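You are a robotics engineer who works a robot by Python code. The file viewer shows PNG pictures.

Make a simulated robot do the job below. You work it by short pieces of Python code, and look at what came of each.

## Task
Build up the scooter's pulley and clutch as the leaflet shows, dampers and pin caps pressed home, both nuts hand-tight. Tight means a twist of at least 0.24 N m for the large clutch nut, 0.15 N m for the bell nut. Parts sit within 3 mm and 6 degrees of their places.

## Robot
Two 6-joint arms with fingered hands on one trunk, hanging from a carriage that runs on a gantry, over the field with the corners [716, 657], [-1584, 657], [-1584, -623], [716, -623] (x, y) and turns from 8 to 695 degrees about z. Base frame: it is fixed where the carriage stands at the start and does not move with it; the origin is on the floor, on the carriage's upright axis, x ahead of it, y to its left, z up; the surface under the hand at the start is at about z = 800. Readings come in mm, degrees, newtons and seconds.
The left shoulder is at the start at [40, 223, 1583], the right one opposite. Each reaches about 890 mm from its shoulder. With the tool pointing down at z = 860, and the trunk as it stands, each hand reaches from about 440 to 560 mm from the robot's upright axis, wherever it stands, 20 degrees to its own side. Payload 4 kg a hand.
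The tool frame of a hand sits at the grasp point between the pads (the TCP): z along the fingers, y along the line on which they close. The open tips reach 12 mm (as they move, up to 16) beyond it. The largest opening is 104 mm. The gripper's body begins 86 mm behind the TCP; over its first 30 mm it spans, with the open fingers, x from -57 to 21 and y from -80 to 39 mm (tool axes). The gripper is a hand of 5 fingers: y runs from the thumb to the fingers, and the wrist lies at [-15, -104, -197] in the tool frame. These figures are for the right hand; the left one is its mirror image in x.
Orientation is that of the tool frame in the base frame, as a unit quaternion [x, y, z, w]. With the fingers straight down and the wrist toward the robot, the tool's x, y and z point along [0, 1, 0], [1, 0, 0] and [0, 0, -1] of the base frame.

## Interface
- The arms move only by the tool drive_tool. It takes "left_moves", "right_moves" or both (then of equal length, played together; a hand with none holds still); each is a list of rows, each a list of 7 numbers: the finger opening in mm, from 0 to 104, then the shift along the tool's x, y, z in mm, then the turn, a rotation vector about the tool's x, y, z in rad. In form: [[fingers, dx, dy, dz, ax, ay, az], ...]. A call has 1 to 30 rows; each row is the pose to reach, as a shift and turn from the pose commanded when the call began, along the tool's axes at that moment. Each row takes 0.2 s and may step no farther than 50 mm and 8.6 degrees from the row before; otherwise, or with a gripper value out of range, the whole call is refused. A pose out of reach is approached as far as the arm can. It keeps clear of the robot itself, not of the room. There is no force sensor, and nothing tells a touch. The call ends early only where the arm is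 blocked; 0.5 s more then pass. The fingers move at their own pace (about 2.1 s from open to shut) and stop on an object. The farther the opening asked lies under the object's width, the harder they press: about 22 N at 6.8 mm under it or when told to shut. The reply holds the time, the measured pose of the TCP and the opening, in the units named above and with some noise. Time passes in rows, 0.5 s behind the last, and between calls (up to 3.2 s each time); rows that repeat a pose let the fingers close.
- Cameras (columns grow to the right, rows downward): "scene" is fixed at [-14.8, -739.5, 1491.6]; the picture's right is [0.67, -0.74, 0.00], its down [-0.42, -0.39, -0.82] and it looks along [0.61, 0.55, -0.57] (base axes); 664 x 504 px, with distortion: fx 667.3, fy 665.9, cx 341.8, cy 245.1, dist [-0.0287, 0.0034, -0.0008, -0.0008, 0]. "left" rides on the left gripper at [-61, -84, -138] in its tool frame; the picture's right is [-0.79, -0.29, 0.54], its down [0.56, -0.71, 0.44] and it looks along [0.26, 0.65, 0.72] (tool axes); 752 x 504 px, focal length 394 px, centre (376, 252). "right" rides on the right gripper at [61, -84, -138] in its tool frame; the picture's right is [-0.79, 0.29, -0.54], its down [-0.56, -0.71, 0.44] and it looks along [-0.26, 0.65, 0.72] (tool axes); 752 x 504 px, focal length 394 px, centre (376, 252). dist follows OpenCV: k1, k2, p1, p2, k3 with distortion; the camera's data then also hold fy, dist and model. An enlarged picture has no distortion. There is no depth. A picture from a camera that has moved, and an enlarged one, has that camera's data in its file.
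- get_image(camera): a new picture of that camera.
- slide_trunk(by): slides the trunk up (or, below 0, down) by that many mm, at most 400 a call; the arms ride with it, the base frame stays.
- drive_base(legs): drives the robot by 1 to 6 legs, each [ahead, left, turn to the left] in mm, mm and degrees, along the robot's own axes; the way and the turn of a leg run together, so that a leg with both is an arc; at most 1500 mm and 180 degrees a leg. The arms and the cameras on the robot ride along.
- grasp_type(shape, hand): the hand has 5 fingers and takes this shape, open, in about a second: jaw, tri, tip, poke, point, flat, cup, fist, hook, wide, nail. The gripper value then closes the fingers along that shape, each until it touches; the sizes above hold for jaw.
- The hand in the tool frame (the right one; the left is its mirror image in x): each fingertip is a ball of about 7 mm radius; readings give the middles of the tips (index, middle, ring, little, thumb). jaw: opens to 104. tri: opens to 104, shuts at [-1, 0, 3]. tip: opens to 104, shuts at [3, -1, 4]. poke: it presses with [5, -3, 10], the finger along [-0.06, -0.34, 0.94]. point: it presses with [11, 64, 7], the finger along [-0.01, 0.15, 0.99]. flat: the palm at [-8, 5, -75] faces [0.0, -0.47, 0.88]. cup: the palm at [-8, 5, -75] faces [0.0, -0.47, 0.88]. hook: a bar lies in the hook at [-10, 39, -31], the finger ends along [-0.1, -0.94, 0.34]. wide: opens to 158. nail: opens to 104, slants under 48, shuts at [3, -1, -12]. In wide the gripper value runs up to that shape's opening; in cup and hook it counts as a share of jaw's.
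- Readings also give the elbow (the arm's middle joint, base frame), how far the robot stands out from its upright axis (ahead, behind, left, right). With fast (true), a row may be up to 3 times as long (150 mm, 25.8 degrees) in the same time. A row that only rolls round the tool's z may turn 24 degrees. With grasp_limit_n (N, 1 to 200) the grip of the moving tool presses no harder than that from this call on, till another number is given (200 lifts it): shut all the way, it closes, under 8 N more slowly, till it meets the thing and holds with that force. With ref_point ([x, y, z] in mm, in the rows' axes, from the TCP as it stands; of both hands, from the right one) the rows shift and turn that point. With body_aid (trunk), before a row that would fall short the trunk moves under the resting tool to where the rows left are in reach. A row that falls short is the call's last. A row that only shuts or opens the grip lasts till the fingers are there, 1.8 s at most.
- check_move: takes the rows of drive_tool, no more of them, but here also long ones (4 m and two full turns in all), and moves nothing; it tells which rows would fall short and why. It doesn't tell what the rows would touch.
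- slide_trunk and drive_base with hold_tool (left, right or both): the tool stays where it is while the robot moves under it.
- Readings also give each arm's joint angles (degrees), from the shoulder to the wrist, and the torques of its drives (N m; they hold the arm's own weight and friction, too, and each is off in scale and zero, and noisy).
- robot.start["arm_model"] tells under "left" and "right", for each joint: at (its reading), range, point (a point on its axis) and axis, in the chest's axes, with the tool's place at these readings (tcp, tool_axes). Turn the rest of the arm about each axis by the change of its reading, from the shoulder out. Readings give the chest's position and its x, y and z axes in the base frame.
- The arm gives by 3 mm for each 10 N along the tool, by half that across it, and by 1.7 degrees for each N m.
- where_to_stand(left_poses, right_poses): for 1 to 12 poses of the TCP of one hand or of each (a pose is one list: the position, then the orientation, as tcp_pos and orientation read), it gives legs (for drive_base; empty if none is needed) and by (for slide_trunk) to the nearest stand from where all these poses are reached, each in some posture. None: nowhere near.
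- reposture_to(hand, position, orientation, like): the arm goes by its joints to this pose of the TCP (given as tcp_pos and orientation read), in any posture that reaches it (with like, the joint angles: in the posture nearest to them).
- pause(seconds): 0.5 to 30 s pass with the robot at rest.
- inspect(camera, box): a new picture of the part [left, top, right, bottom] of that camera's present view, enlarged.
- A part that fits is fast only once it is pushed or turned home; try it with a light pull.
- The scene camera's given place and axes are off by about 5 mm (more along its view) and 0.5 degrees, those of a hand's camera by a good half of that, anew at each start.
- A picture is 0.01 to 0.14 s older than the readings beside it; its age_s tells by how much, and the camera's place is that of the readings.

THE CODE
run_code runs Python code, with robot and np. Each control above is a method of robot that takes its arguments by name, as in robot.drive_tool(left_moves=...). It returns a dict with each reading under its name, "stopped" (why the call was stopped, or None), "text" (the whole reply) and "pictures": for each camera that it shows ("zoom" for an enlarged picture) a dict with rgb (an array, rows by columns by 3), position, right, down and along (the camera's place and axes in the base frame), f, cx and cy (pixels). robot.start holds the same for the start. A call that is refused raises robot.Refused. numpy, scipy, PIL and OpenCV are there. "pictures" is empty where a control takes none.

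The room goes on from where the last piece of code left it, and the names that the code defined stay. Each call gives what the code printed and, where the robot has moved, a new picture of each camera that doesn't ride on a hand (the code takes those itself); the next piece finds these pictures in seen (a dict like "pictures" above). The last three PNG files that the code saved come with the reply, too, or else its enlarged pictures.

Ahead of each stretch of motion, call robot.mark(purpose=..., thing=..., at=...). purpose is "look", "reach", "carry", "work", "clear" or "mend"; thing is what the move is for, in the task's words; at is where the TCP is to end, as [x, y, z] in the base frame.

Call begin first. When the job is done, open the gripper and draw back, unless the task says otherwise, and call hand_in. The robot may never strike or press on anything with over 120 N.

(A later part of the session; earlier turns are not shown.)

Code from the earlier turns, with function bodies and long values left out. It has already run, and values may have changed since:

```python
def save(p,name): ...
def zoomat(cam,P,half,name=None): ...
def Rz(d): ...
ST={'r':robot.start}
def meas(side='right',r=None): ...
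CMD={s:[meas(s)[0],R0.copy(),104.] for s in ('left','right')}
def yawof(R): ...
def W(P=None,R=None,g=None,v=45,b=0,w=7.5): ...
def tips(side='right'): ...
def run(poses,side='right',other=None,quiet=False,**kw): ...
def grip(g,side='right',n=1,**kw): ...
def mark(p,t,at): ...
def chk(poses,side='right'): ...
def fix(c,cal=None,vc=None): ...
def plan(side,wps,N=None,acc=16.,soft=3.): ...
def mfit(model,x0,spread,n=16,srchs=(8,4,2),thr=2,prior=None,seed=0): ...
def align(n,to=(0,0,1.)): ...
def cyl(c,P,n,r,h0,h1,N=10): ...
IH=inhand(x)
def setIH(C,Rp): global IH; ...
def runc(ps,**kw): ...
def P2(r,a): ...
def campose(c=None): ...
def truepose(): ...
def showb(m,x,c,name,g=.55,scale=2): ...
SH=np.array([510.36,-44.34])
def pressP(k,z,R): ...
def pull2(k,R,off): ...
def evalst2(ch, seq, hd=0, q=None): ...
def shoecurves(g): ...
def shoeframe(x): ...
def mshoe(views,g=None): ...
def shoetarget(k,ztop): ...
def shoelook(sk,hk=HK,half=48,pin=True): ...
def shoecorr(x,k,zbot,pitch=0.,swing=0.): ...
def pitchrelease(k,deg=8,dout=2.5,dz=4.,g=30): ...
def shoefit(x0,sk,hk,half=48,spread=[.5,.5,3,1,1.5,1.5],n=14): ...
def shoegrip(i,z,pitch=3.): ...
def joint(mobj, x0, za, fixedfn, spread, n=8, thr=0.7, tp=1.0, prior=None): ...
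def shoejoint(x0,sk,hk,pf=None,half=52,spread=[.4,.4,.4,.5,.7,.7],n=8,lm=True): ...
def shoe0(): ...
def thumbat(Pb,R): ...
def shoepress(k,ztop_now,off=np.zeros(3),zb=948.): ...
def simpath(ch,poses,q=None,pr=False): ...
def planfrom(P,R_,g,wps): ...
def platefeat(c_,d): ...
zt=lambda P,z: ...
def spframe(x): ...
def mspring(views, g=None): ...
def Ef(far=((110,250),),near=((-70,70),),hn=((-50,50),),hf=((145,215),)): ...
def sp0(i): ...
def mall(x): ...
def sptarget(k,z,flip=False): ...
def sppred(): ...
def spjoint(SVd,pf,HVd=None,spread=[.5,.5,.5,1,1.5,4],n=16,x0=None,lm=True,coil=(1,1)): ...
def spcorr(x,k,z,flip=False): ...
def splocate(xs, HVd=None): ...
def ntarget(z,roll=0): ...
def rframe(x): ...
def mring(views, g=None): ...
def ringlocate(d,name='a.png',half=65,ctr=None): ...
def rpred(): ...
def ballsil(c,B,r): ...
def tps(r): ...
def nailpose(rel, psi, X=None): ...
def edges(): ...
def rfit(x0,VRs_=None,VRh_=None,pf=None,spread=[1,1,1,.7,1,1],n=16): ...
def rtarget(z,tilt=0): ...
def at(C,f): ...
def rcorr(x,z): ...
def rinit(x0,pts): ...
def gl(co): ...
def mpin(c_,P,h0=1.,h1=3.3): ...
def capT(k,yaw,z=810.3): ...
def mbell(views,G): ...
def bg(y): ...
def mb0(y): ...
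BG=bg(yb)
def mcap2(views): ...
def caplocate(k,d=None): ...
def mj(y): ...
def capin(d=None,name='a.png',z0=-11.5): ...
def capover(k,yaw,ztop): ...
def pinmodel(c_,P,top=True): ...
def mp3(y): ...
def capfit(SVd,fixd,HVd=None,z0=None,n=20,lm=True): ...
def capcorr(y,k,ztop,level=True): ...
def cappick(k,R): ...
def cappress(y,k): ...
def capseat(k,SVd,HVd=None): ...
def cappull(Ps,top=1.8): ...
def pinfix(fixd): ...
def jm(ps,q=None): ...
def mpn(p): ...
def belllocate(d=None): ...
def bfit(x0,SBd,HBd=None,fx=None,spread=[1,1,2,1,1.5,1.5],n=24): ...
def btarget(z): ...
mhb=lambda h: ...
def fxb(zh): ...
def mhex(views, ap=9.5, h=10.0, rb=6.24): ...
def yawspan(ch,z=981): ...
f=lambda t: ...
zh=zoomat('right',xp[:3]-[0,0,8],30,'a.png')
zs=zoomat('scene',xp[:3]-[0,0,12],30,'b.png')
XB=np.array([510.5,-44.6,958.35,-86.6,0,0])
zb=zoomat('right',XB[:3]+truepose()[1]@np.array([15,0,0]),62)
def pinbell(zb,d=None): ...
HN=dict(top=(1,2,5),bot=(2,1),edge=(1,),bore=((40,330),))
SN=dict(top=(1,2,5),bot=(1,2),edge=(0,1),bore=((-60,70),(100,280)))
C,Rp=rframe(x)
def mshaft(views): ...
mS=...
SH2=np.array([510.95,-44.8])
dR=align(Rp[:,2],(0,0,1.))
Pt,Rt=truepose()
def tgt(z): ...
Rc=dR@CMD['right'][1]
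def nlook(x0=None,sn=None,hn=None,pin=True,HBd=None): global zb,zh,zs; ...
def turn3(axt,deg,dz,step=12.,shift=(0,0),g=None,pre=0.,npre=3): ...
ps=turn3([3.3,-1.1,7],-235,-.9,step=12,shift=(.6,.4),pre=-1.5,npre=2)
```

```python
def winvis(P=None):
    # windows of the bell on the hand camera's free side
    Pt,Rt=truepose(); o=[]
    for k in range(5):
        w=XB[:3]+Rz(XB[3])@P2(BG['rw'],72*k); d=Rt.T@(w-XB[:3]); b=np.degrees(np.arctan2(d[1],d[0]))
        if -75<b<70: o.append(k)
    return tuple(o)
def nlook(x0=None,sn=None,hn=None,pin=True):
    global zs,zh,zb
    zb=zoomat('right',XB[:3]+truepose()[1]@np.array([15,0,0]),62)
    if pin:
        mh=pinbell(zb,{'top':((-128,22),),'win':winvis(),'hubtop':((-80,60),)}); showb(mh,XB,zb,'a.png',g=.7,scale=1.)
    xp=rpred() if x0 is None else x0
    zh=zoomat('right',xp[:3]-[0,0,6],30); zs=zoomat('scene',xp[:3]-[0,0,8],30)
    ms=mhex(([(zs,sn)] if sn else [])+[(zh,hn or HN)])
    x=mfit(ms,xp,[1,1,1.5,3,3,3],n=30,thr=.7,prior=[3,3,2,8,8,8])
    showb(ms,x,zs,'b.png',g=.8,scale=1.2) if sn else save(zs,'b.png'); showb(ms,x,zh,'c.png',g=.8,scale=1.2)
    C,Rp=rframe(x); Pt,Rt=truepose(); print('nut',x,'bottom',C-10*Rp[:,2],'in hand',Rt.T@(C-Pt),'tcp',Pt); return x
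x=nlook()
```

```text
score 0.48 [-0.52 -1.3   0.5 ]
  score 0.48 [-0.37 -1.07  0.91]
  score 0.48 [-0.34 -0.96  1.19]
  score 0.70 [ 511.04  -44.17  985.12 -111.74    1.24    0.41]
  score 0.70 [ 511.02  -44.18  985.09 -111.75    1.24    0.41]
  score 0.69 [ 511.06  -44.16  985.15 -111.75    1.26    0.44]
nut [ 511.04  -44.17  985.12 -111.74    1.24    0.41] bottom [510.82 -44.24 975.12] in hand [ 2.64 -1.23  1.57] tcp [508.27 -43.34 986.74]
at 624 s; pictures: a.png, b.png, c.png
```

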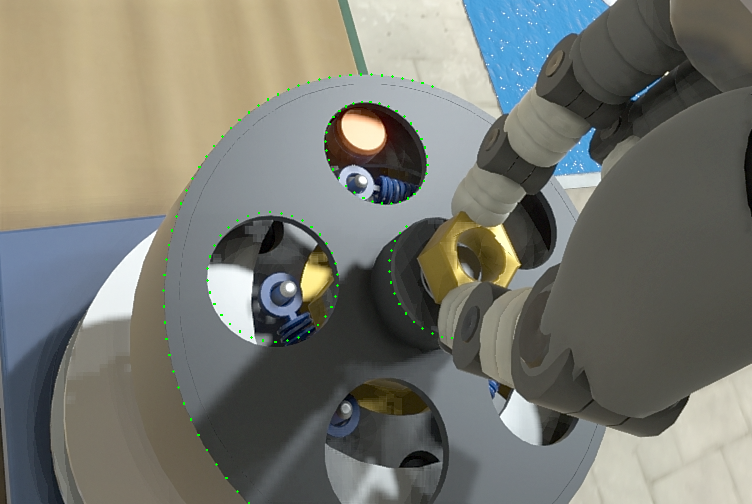

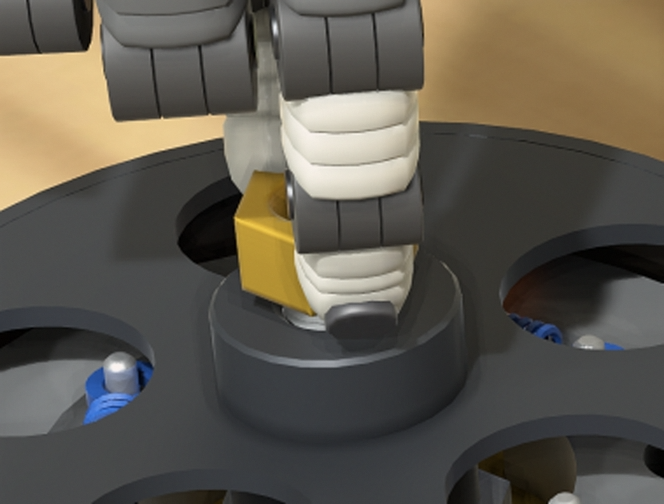

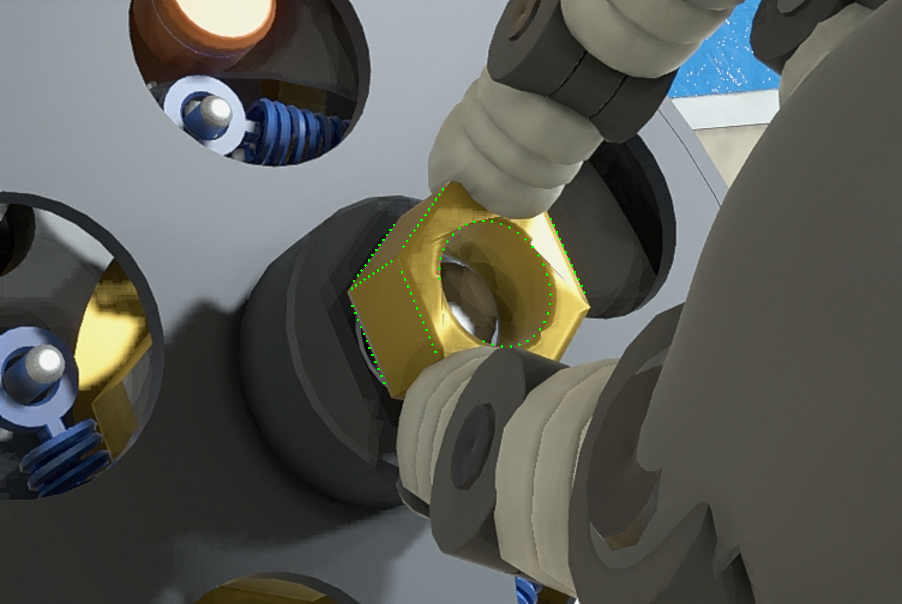

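```python
SNb=dict(top=(4,5),bot=(5,),edge=(4,))
ms=mhex([(zs,SNb)])
xs=mfit(lambda y: ms(np.r_[y[:4],0,0]),np.r_[SH2,984.5,-112],[.3,.3,1.5,3],n=20,thr=.7,prior=[.15,.15,3,8])
showb(ms,np.r_[xs,0,0],zs,'b.png',g=.8,scale=1.5)
mh=mbell([(zb,{'top':((-128,22),),'win':(0,1,2,3,4)[:0]+winvis(),'hubtop':((-80,60),)})],BG); print(winvis())
t=mfit(lambda t: mh(XB-np.r_[t,0,0]),np.zeros(4),[2.5,2.5,2.5,4],n=30,thr=.5,prior=[3,3,3,6]); showb(mh,XB-np.r_[t,0,0],zb,'a.png',g=.7,scale=1.2)
```

```text
score 0.78 [ 510.86  -44.81  983.66 -112.87]
  score 0.78 [ 511.02  -44.57  983.46 -112.93]
  score 0.78 [ 510.77  -44.92  983.74 -112.86]
(0, 1)
  score 0.85 [-0.17 -0.28 -0.72 -1.24]
  score 0.85 [-0.17 -0.27 -0.7  -1.24]
  score 0.85 [-0.17 -0.29 -0.72 -1.24]
at 624 s; pictures: b.png, a.png
```

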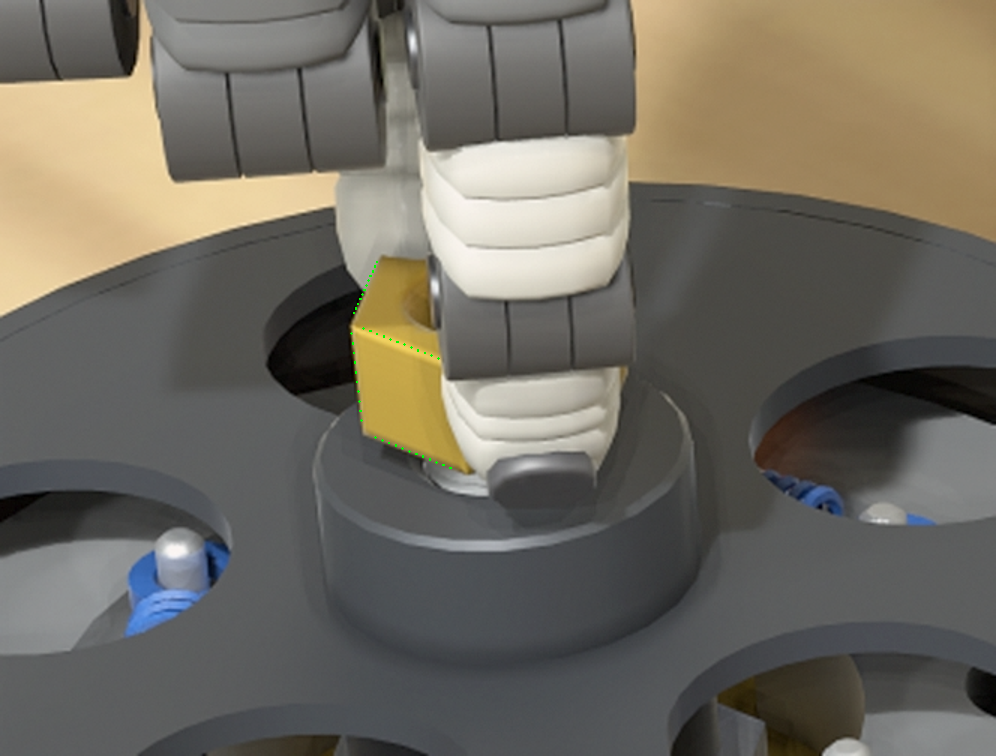

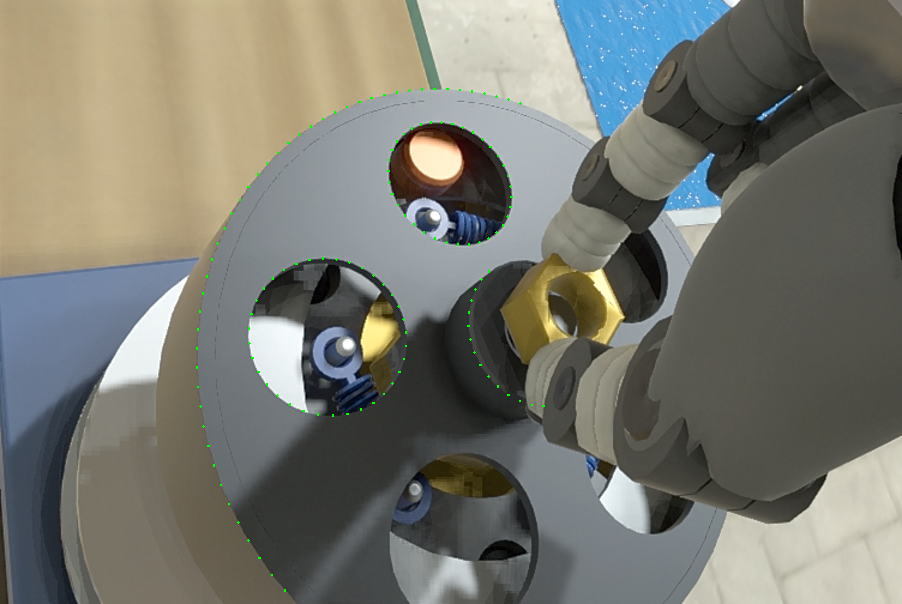

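```python
XB[3]=-85.4
RT=Rz(-yawof(CMD['right'][1]))@CMD['right'][1]   # hand attitude at yaw 0
AXT=np.array([3.3,-1.1,7.]); AXC=(CMD['right'][0]+CMD['right'][1]@AXT)[:2]; print(AXC,CMD['right'][0])
YAW=-130.
def hpose(yaw,z,ax=None):
    R=Rz(yaw)@RT; d=R@AXT; a=AXC if ax is None else ax; return np.array([a[0]-d[0],a[1]-d[1],z]),R
def arc(y1,z1,g,step=14.):
    global YAW
    y0=YAW; z0=CMD['right'][0][2]; N=max(2,int(np.ceil(abs(y1-y0)/step))+2); w=np.ones(N); w[0]=.45; w[-1]=.3
    if N>3: w[-2]=.7
    return [hpose(y0+(y1-y0)*f,z0+(z1-z0)*f)+(g,) for f in np.cumsum(w)/w.sum()]
def doarc(y1,z1,g,step=14.,**kw):
    global YAW
    ps=arc(y1,z1,g,step); runc(ps,**kw); YAW=y1
def snut(fb,z,sn,name='b.png'):
    global zs
    zs=zoomat('scene',np.r_[SH2,976],30); ms=mhex([(zs,sn)])
    xs=mfit(lambda y: ms(np.r_[y[:4],0,0]),np.r_[SH2,z,fb],[.2,.2,1.2,4],n=20,thr=.7,prior=[.1,.1,3,8])
    showb(ms,np.r_[xs,0,0],zs,name,g=.8,scale=1.2); return xs
grip(32)
doarc(113.6,985.2,32,step=16)
print(tips()[[0,4]])
xs=snut(127.1,983.6,dict(top=(1,2,4,5),bot=(1,2),edge=(0,1),bore=((-80,280),)))
zh=zoomat('right',np.r_[SH2,978],30,'c.png')
```

```text
[512.34 -43.97] [509.28 -42.38 985.06]
right t 625.4 tcp [508.9 -42.1 984.8] err [-0.38  0.28 -0.26] rot err [-0.29  0.48 -0.03] yaw -130.0 w 35.0 stopped None
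right t 629.4 tcp [513.9 -41.3 985.6] err [-1.23  0.63  0.4 ] rot err [ 0.05  0.02 -0.07] yaw 113.5 w 34.7 stopped None
[[  8.5  23.3   4.2]
 [  0.2 -24.    2.8]]
  score 0.63 [510.9  -44.66 983.52 126.73]
  score 0.63 [510.71 -44.92 983.71 126.68]
  score 0.63 [510.73 -44.88 983.68 126.71]
at 629 s; pictures: scene, b.png, c.png
```

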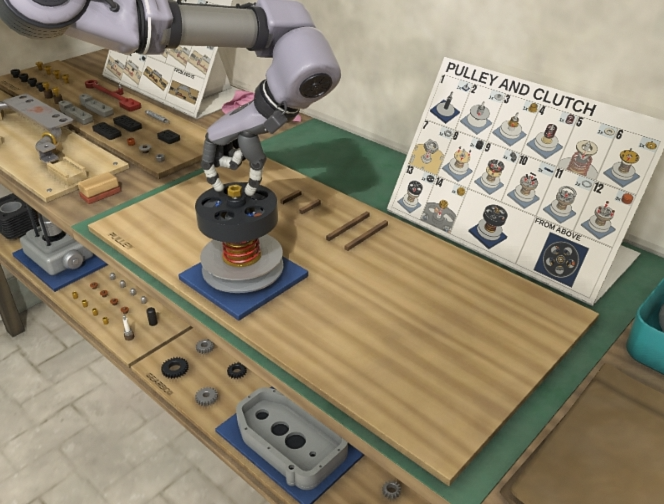

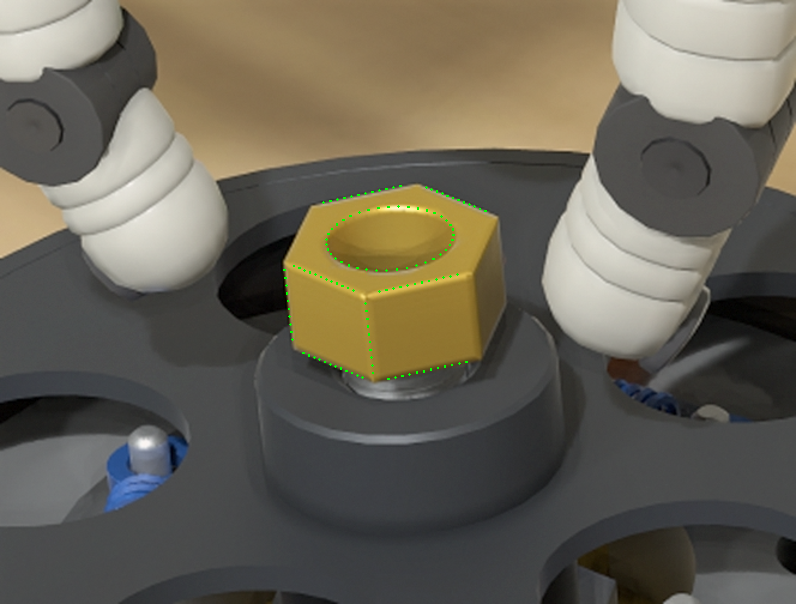

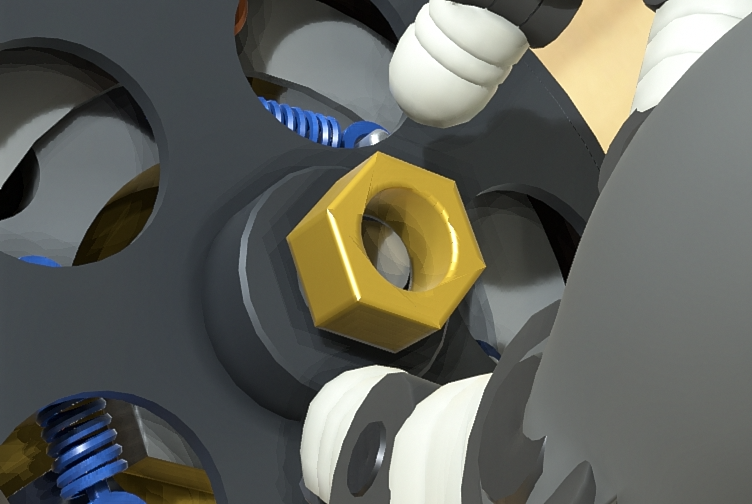

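```python
grip(0,grasp_limit_n=12); print(tips()[[0,4]],ST['r']['right_joint torques'])
doarc(-126.4,984.0,0,step=13)
print(tips()[[0,4]],ST['r']['right_joint torques'])
xs=snut(-113,982.7,SNb)
zh=zoomat('right',np.r_[SH2,978],30,'c.png')
```

```text
right t 631.3 tcp [513.7 -41.6 985.7] err [-1.43  0.33  0.5 ] rot err [-0.13  0.33 -0.29] yaw 113.3 w 15.7 stopped None
[[  6.9  13.2   4.1]
 [  0.5 -16.1   2.8]] [13.46, 9.42, 1.81, 5.9, -0.02, -0.33, 0.08]
right t 636.0 tcp [506.5 -43.5 984.3] err [-2.68 -0.93  0.3 ] rot err [-0.26  0.19 -0.12] yaw -126.5 w 15.5 stopped None
[[  7.   12.5   3.8]
 [  0.2 -15.1   3. ]] [11.59, 4.77, 2.28, 7.49, -1.14, 0.56, 0.16]
  score 0.81 [ 510.88  -44.86  982.76 -111.5 ]
  score 0.81 [ 510.93  -44.81  982.7  -111.66]
  score 0.81 [ 511.02  -44.66  982.59 -111.7 ]
at 636 s; pictures: scene, b.png, c.png
```

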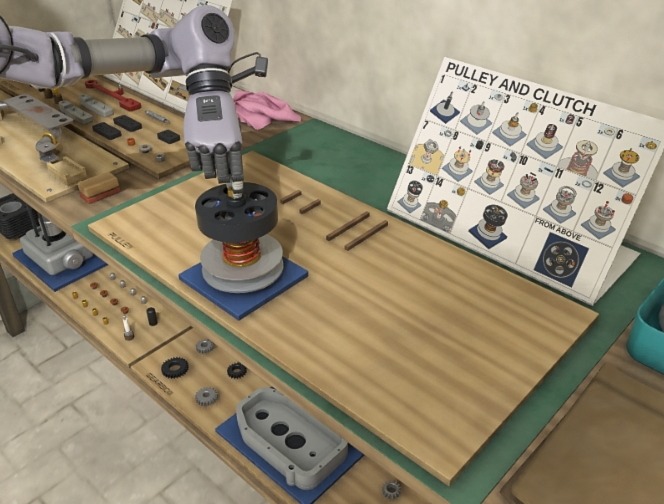

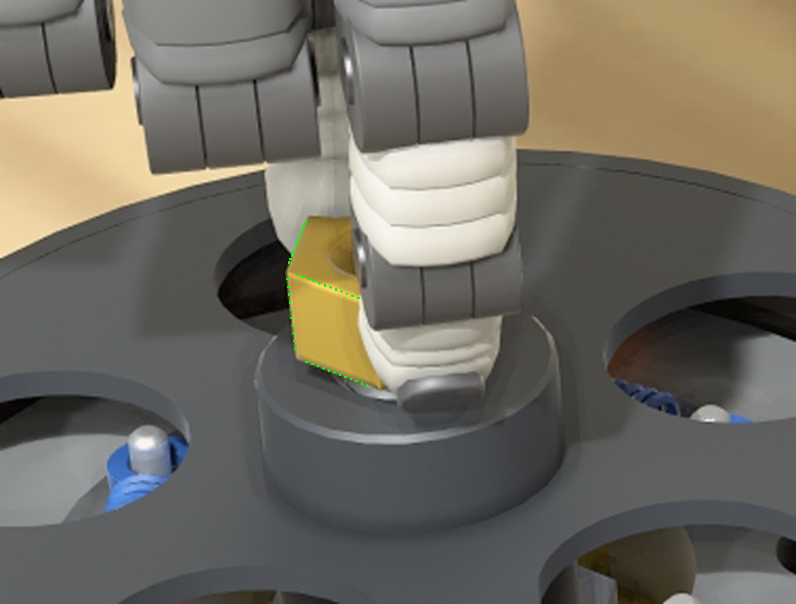

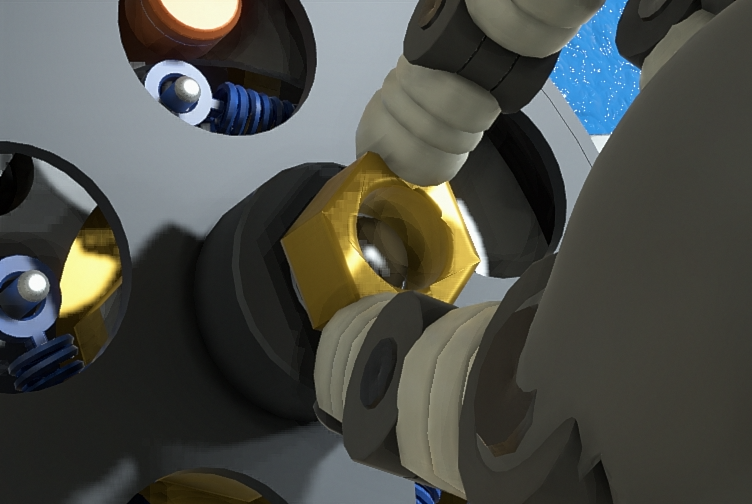

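```python
AXC=AXC+[-.9,-.5]
def cycle(y0,y1,z0,z1,lim=12):
    grip(32,quiet=True); doarc(y0,z0,32,step=16); grip(0,grasp_limit_n=lim,quiet=True); a=ST['r']['right_joint torques']; doarc(y1,z1,0,step=13); print(tips()[[0,4]].tolist(),a,ST['r']['right_joint torques'])
cycle(114,-126,984.2,983.2)
xs=snut(-111,981.9,SNb,'a.png')
if abs(xs[2]-981.9)<.4:
    cycle(114,-126,983.4,982.4)
    xs=snut(-111,981.05,SNb)
zh=zoomat('right',np.r_[SH2,978],30,'c.png')
```

```text
right t 641.6 tcp [513.9 -43.  984.3] err [-0.31 -0.59  0.1 ] rot err [-0.24  0.3   0.01] yaw 114.0 w 31.9 stopped None
right t 647.9 tcp [506.9 -42.5 983.9] err [-1.37  0.6   0.7 ] rot err [-0.29  0.45 -0.02] yaw -126.0 w 15.0 stopped None
[[6.7, 12.4, 3.7], [0.5, -15.6, 2.0]] [14.37, 9.49, 1.86, 6.27, -0.04, -0.06, -0.06] [11.03, 4.23, 2.08, 6.64, -1.18, -0.3, -0.03]
  score 0.82 [ 511.03  -44.66  981.76 -111.51]
  score 0.82 [ 510.97  -44.74  981.83 -111.61]
  score 0.82 [ 510.96  -44.74  981.83 -111.5 ]
right t 653.5 tcp [512.7 -43.3 982. ] err [-1.51 -0.89 -1.4 ] rot err [-0.1   0.2   0.12] yaw 114.1 w 31.6 stopped None
right t 660.3 tcp [508.9 -43.3 983.3] err [ 0.63 -0.2   0.9 ] rot err [-0.29  0.45  0.09] yaw -125.9 w 16.4 stopped None
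[[6.7, 13.0, 3.7], [0.2, -15.8, 2.8]] [13.96, 10.13, 2.15, 5.81, -0.21, -0.2, -0.03] [11.19, 3.25, 1.85, 6.68, -0.98, 0.22, 0.01]
  score 0.84 [ 511.03  -44.66  980.93 -110.74]
  score 0.84 [ 510.95  -44.78  981.03 -110.81]
  score 0.84 [ 510.94  -44.8   981.03 -110.89]
at 660 s; pictures: scene, a.png, b.png, c.png
```

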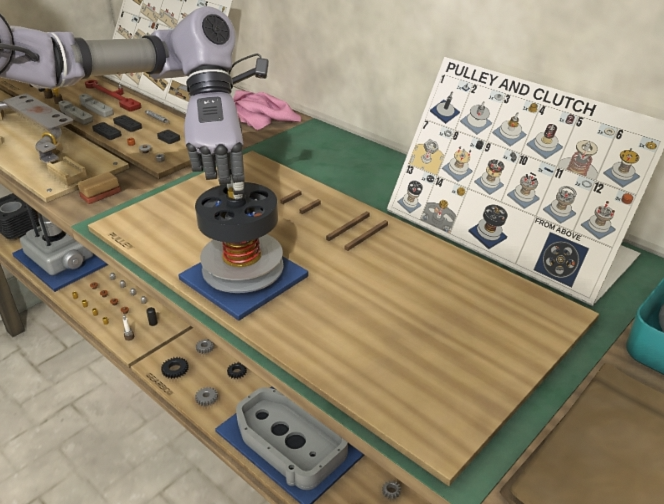

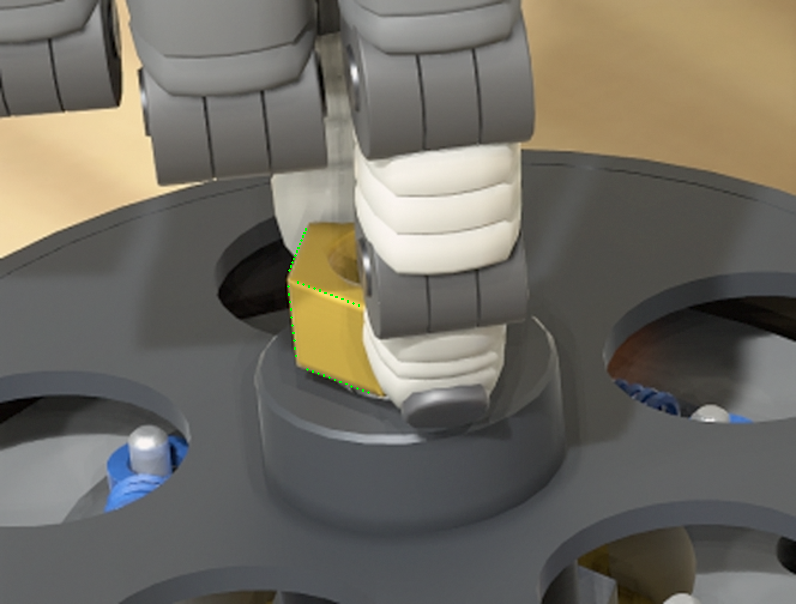

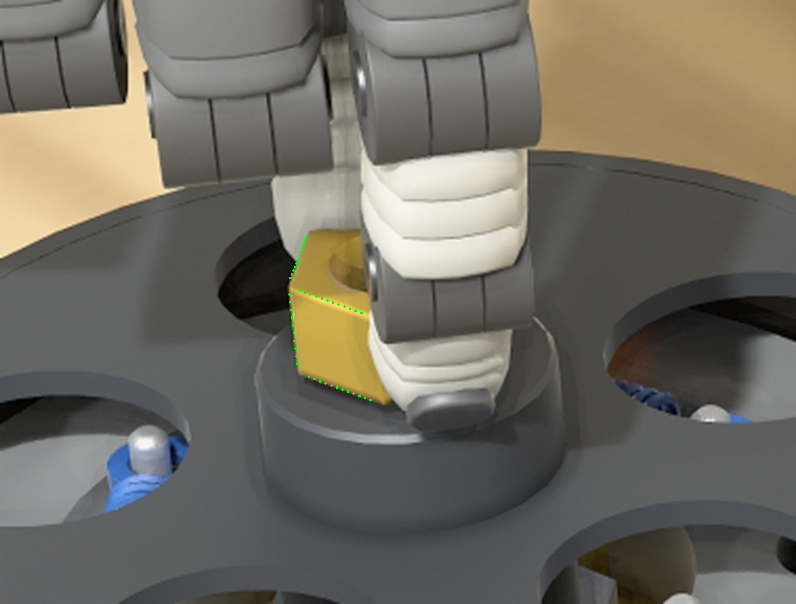

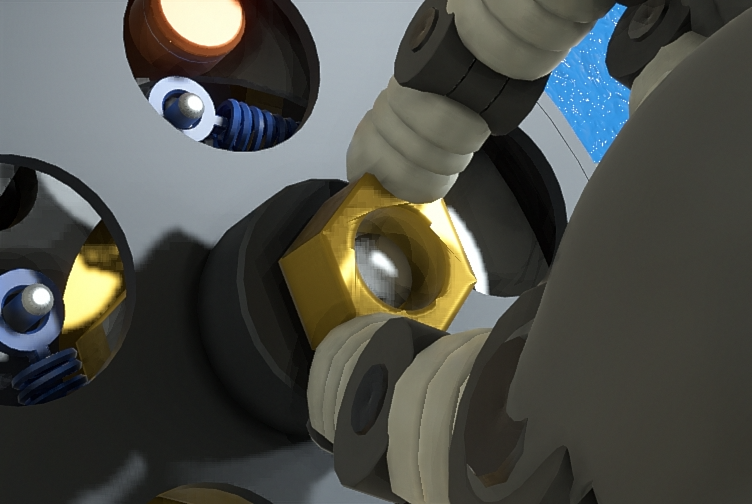

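```python
cycle(114,-126,982.6,981.7)
xs=snut(-111,980.2,SNb,'a.png')
grip(32,quiet=True); doarc(115,982.2,32,step=16)
SNf=dict(top=(1,2,4,5),bot=(1,2),edge=(0,1),bore=((-80,280),))
xs=snut(xs[3]+240,980.2,SNf)
zh=zoomat('right',np.r_[SH2,974],24,'c.png'); print(ST['r']['right_joint torques'])
```

```text
right t 665.6 tcp [513.9 -42.6 981.4] err [-0.31 -0.19 -1.2 ] rot err [-0.05 -0.02  0.25] yaw 114.2 w 31.3 stopped None
right t 671.7 tcp [508.  -43.6 982.2] err [-0.27 -0.5   0.5 ] rot err [-0.04  0.13 -0.02] yaw -126.0 w 12.2 stopped None
[[7.7, 12.8, 3.4], [-0.6, -14.4, 3.0]] [13.41, 8.59, 1.82, 6.06, 0.14, -0.61, 0.02] [12.09, 4.13, 2.02, 6.07, -1.16, 0.1, -0.04]
  score 0.94 [ 510.87  -44.74  979.73 -107.41]
  score 0.85 [ 511.01  -44.73  980.2  -108.07]
  score 0.84 [ 511.05  -44.66  980.14 -108.05]
right t 678.0 tcp [515.  -41.8 982.2] err [0.82 0.57 0.  ] rot err [0.07 0.57 0.2 ] yaw 115.2 w 30.6 stopped None
  score 0.66 [510.8  -44.81 980.37 133.3 ]
  score 0.66 [511.14 -44.35 980.05 133.33]
  score 0.66 [510.7  -44.94 980.48 133.33]
[14.31, 8.89, 2.01, 5.51, -0.23, -0.47, 0.01]
at 678 s; pictures: scene, a.png, b.png, c.png
```

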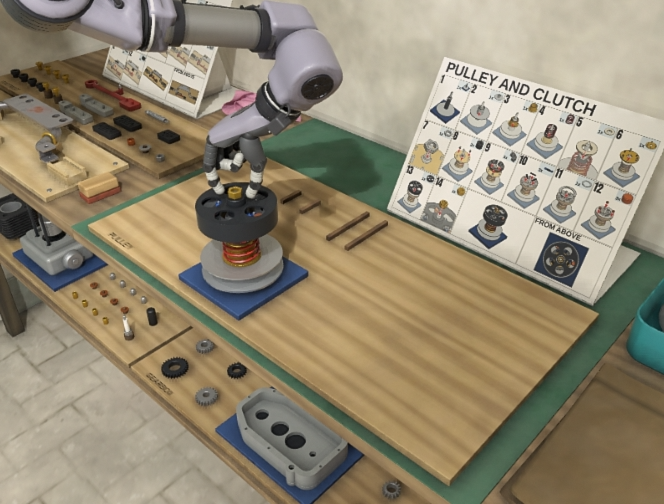

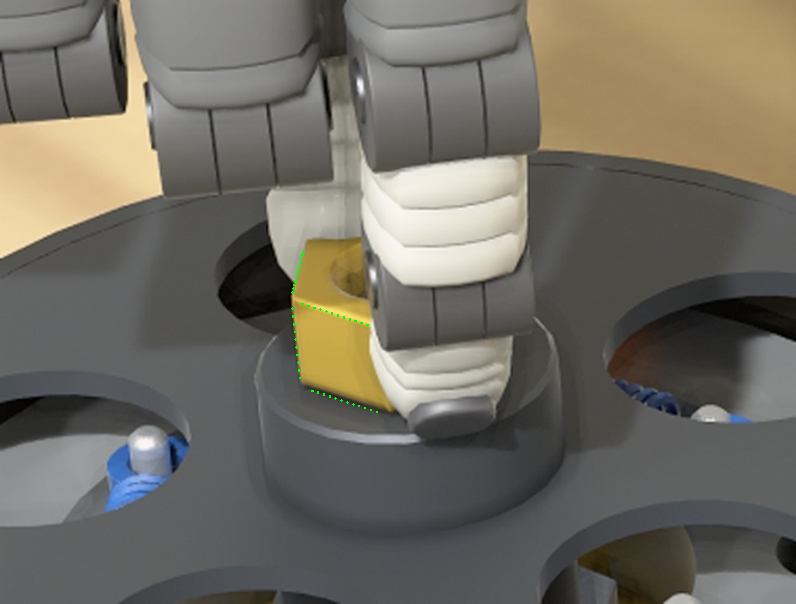

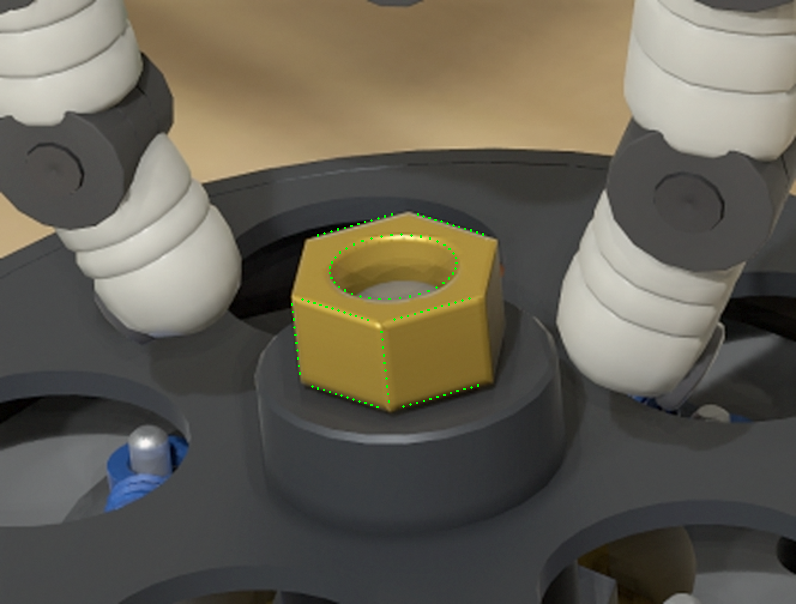

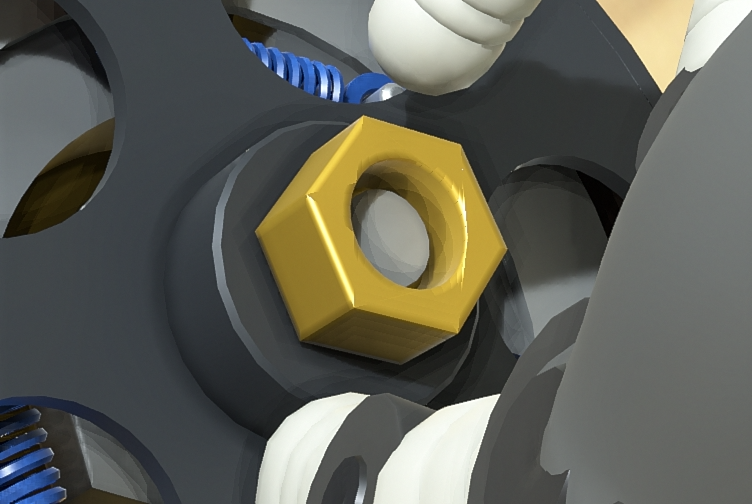

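```python
def big(c,box,name,s=5,g=.6):
    from PIL import Image as Im
    a=(255*(c['rgb'][box[1]:box[3],box[0]:box[2]]/255.)**g).astype(np.uint8); Im.fromarray(a).resize((a.shape[1]*s,a.shape[0]*s),Im.BICUBIC).save(name)
def mhub(c_,arcs):
    def m(y):
        v=fix(c_)['position'][:2]-y[:2]; b=np.degrees(np.arctan2(v[1],v[0])); o=[]
        for a0,a1 in arcs:
            a=np.radians(b+np.linspace(a0,a1,max(6,int((a1-a0)/5)))); o.append((c_,np.c_[y[0]+y[3]*np.cos(a),y[1]+y[3]*np.sin(a),y[2]+0*a]))
        return o
    return m
from PIL import Image as Im
for z_ in (969.4,):
    m=mhub(zs,((-130,130),)); y=np.r_[510.85,-44.75,z_,14.4]
    showb(m,y,zs,'t.png',g=.6,scale=4); im=Im.open('t.png').crop((800,650,1950,1600)); im.save('a.png')
pinbell(zoomat('right',XB[:3]+truepose()[1]@np.array([15,0,0]),62),{'top':((-128,22),),'win':winvis(),'hubtop':((-80,60),)})
HNf=dict(top=(0,4,5,1),bot=(2,3),edge=(1,3),bore=((0,360),))
ms=mhex([(zh,HNf)]); xh=mfit(lambda y: ms(np.r_[y[:4],0,0]),np.r_[510.5,-44.6,980.2,133.3],[.5,.5,1,2],n=20,thr=.7,prior=[1,1,2,5])
mm=lambda y: ms(np.r_[xh,0,0])+mhub(zh,((-110,80),))(np.r_[xh[:2],969.4,14.4])
showb(mm,xh,zh,'b.png',g=.6,scale=1.6)
```

```text
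score 0.84 [-0.04 -0.48  0.1 ]
  score 0.84 [-0.04 -0.47  0.09]
  score 0.84 [-0.04 -0.47  0.08]
  score 0.71 [510.27 -45.24 980.88 132.43]
  score 0.71 [510.26 -45.24 980.89 132.34]
  score 0.71 [510.27 -45.23 980.88 132.36]
at 678 s; pictures: a.png, b.png
```

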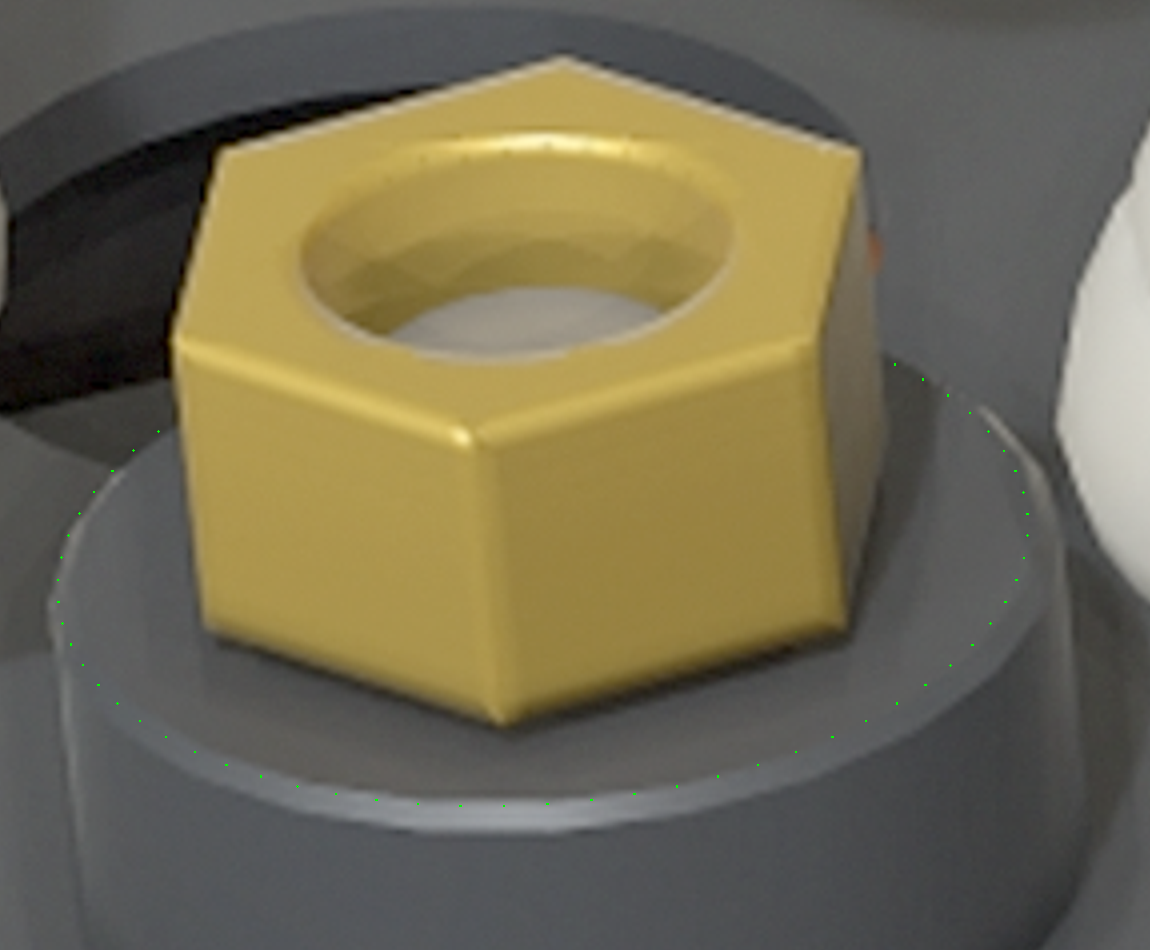

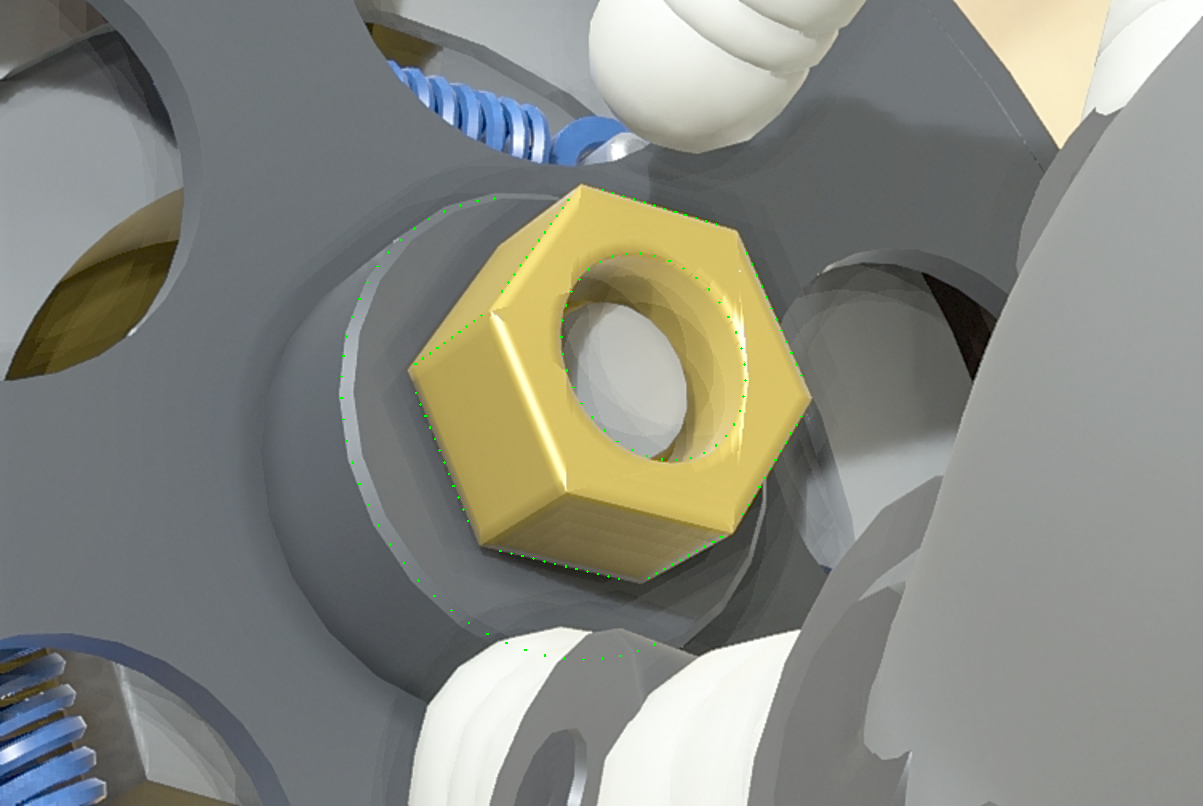

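```python
def rd():
    r=ST['r']; print('   yaw cmd %.1f meas %.2f'%(YAW,yawof(meas()[1])),'tips',tips()[[0,4]].tolist(),'tq',r['right_joint torques'])
grip(0,grasp_limit_n=22); rd()
doarc(-25,981.2,0,step=12); rd()
zs=zoomat('scene',np.r_[SH2,976],30,'b.png'); zh=zoomat('right',np.r_[SH2,974],24,'c.png')
def hnut(fb,hn=None,name='c.png'):
    global zh
    pinbell(zoomat('right',XB[:3]+truepose()[1]@np.array([15,0,0]),62),{'top':((-128,22),),'win':winvis(),'hubtop':((-80,60),)})
    zh=zoomat('right',np.r_[SH2,974],24); ms=mhex([(zh,hn or HN)])
    xh=mfit(lambda y: ms(np.r_[y[:4],0,0]),np.r_[510.3,-44.9,980.3,fb],[.7,.7,1,8],n=30,thr=.7,prior=[1,1,1.5,15]); showb(ms,np.r_[xh,0,0],zh,name,g=.7,scale=1.2)
    print('nut bearing %.1f  minus hand yaw %.1f'%(xh[3],xh[3]-yawof(campose()[1])),'tcp',truepose()[0]); return xh
xh=hnut(-25+18)
```

```text
right t 679.5 tcp [512.7 -43.4 981.2] err [-1.48 -1.03 -1.  ] rot err [0.04 0.68 0.07] yaw 115.0 w 13.0 stopped None
   yaw cmd 115.0 meas 115.04 tips [[7.2, 12.1, 3.6], [-3.1, -14.0, 1.8]] tq [15.44, 8.66, 2.0, 6.96, 0.38, -0.29, -0.03]
right t 682.6 tcp [510.2 -47.2 980.4] err [-0.5   0.64 -0.8 ] rot err [ 0.2   0.21 -0.17] yaw -25.2 w 13.0 stopped None
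   yaw cmd -25.0 meas -25.18 tips [[7.2, 12.1, 3.6], [-0.8, -14.3, 2.4]] tq [4.47, 7.5, 1.35, 6.84, -0.93, 0.96, 0.02]
  score 0.81 [-0.28 -0.05 -0.56]
  score 0.80 [-0.22 -0.05 -0.68]
  score 0.80 [-0.22 -0.05 -0.67]
  score 0.72 [509.84 -44.54 980.39  -5.39]
  score 0.72 [509.84 -44.53 980.4   -5.41]
  score 0.72 [509.84 -44.54 980.38  -5.39]
nut bearing -5.4  minus hand yaw 19.7 tcp [509.41 -47.21 981.39]
at 683 s; pictures: scene, b.png, c.png
```

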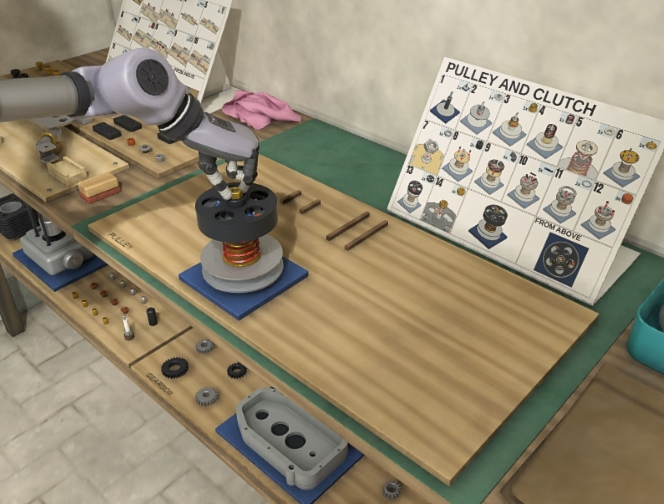

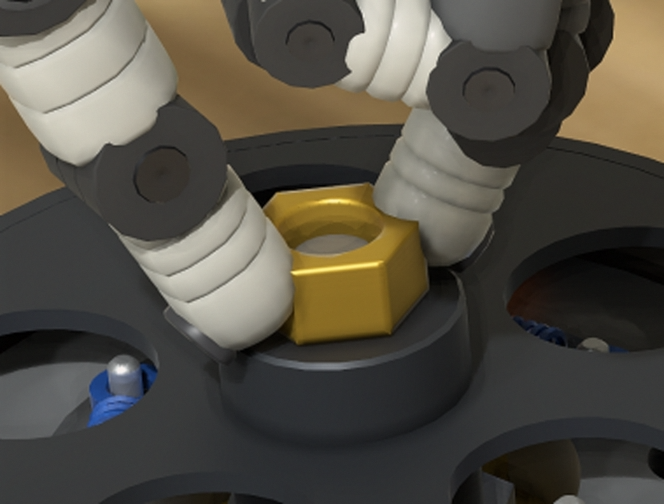

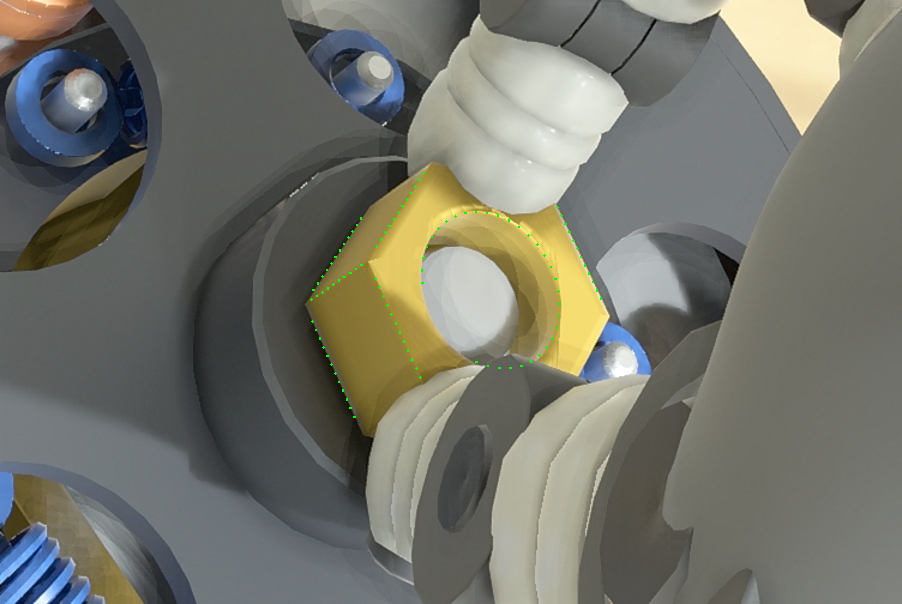

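```python
doarc(-70,981.2,0,step=8); rd()
zs=zoomat('scene',np.r_[SH2,976],30,'b.png')
xh=hnut(-70+21)
```

```text
right t 684.5 tcp [508.8 -47.1 981.3] err [ 0.27 -0.77  0.1 ] rot err [-0.24  0.57  0.03] yaw -69.9 w 12.6 stopped None
   yaw cmd -70.0 meas -69.94 tips [[7.2, 12.1, 3.6], [-0.5, -13.8, 2.2]] tq [6.7, 4.24, 2.03, 7.42, -1.48, 0.39, 0.12]
  score 0.81 [-0.5  -0.27 -0.77]
  score 0.81 [-0.5  -0.28 -0.77]
  score 0.81 [-0.49 -0.28 -0.79]
  score 0.70 [509.89 -47.02 977.12 -52.27]
  score 0.70 [509.88 -47.08 977.06 -52.25]
  score 0.69 [509.88 -47.06 977.09 -52.25]
nut bearing -52.3  minus hand yaw 17.8 tcp [507.74 -46.08 981.07]
at 685 s; pictures: scene, b.png, c.png
```

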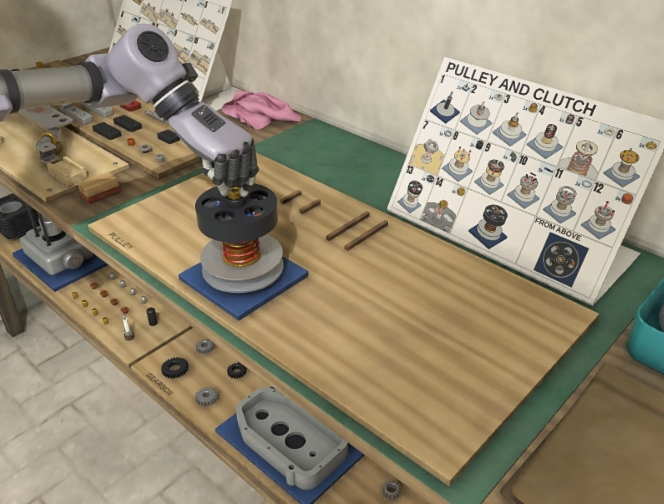

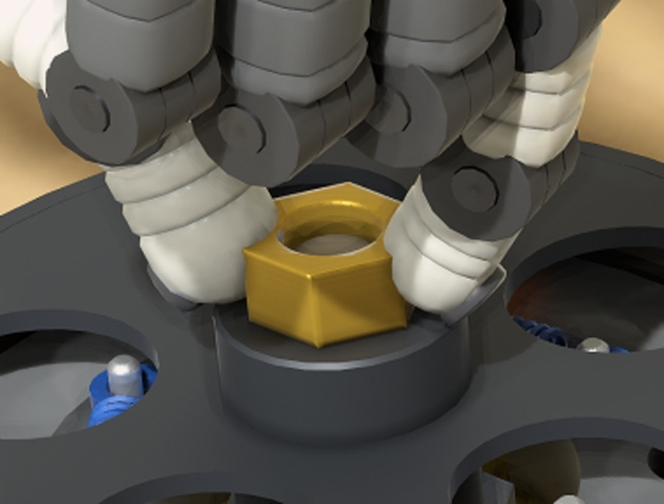

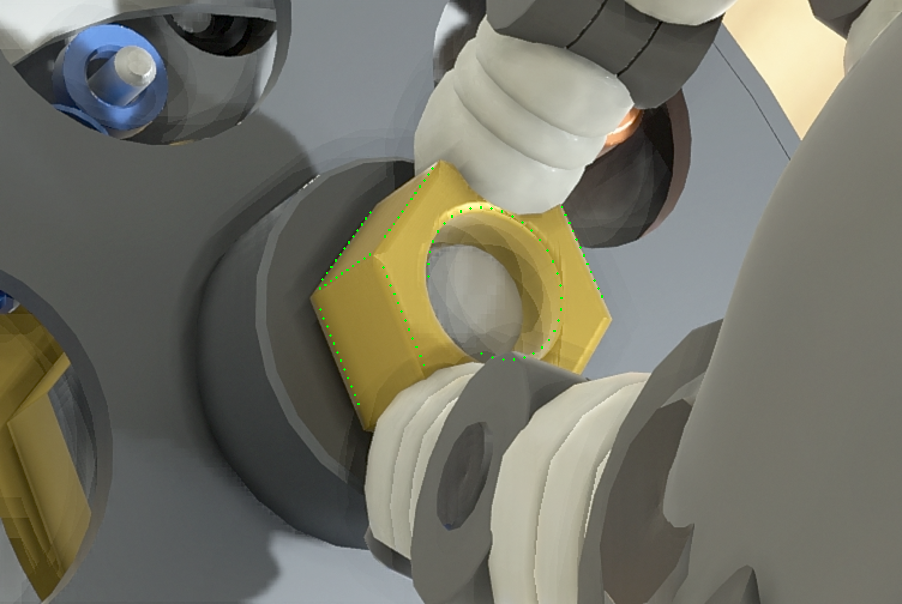

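```python
doarc(-122,981.1,0,step=8); rd()
xs=snut(-122+20,979.4,SNb)
zh=zoomat('right',np.r_[SH2,974],24,'c.png')
```

```text
right t 686.7 tcp [507.9 -42.7 981. ] err [-0.29  0.62 -0.1 ] rot err [0.11 0.19 0.04] yaw -121.9 w 12.6 stopped None
   yaw cmd -122.0 meas -121.95 tips [[7.2, 12.1, 3.6], [-0.5, -13.8, 2.2]] tq [10.39, 4.09, 1.96, 6.68, -1.5, -0.23, 0.04]
  score 0.81 [ 511.03  -44.74  979.53 -104.98]
  score 0.81 [ 510.98  -44.82  979.59 -104.97]
  score 0.81 [ 510.96  -44.87  979.61 -105.09]
at 687 s; pictures: scene, b.png, c.png
```

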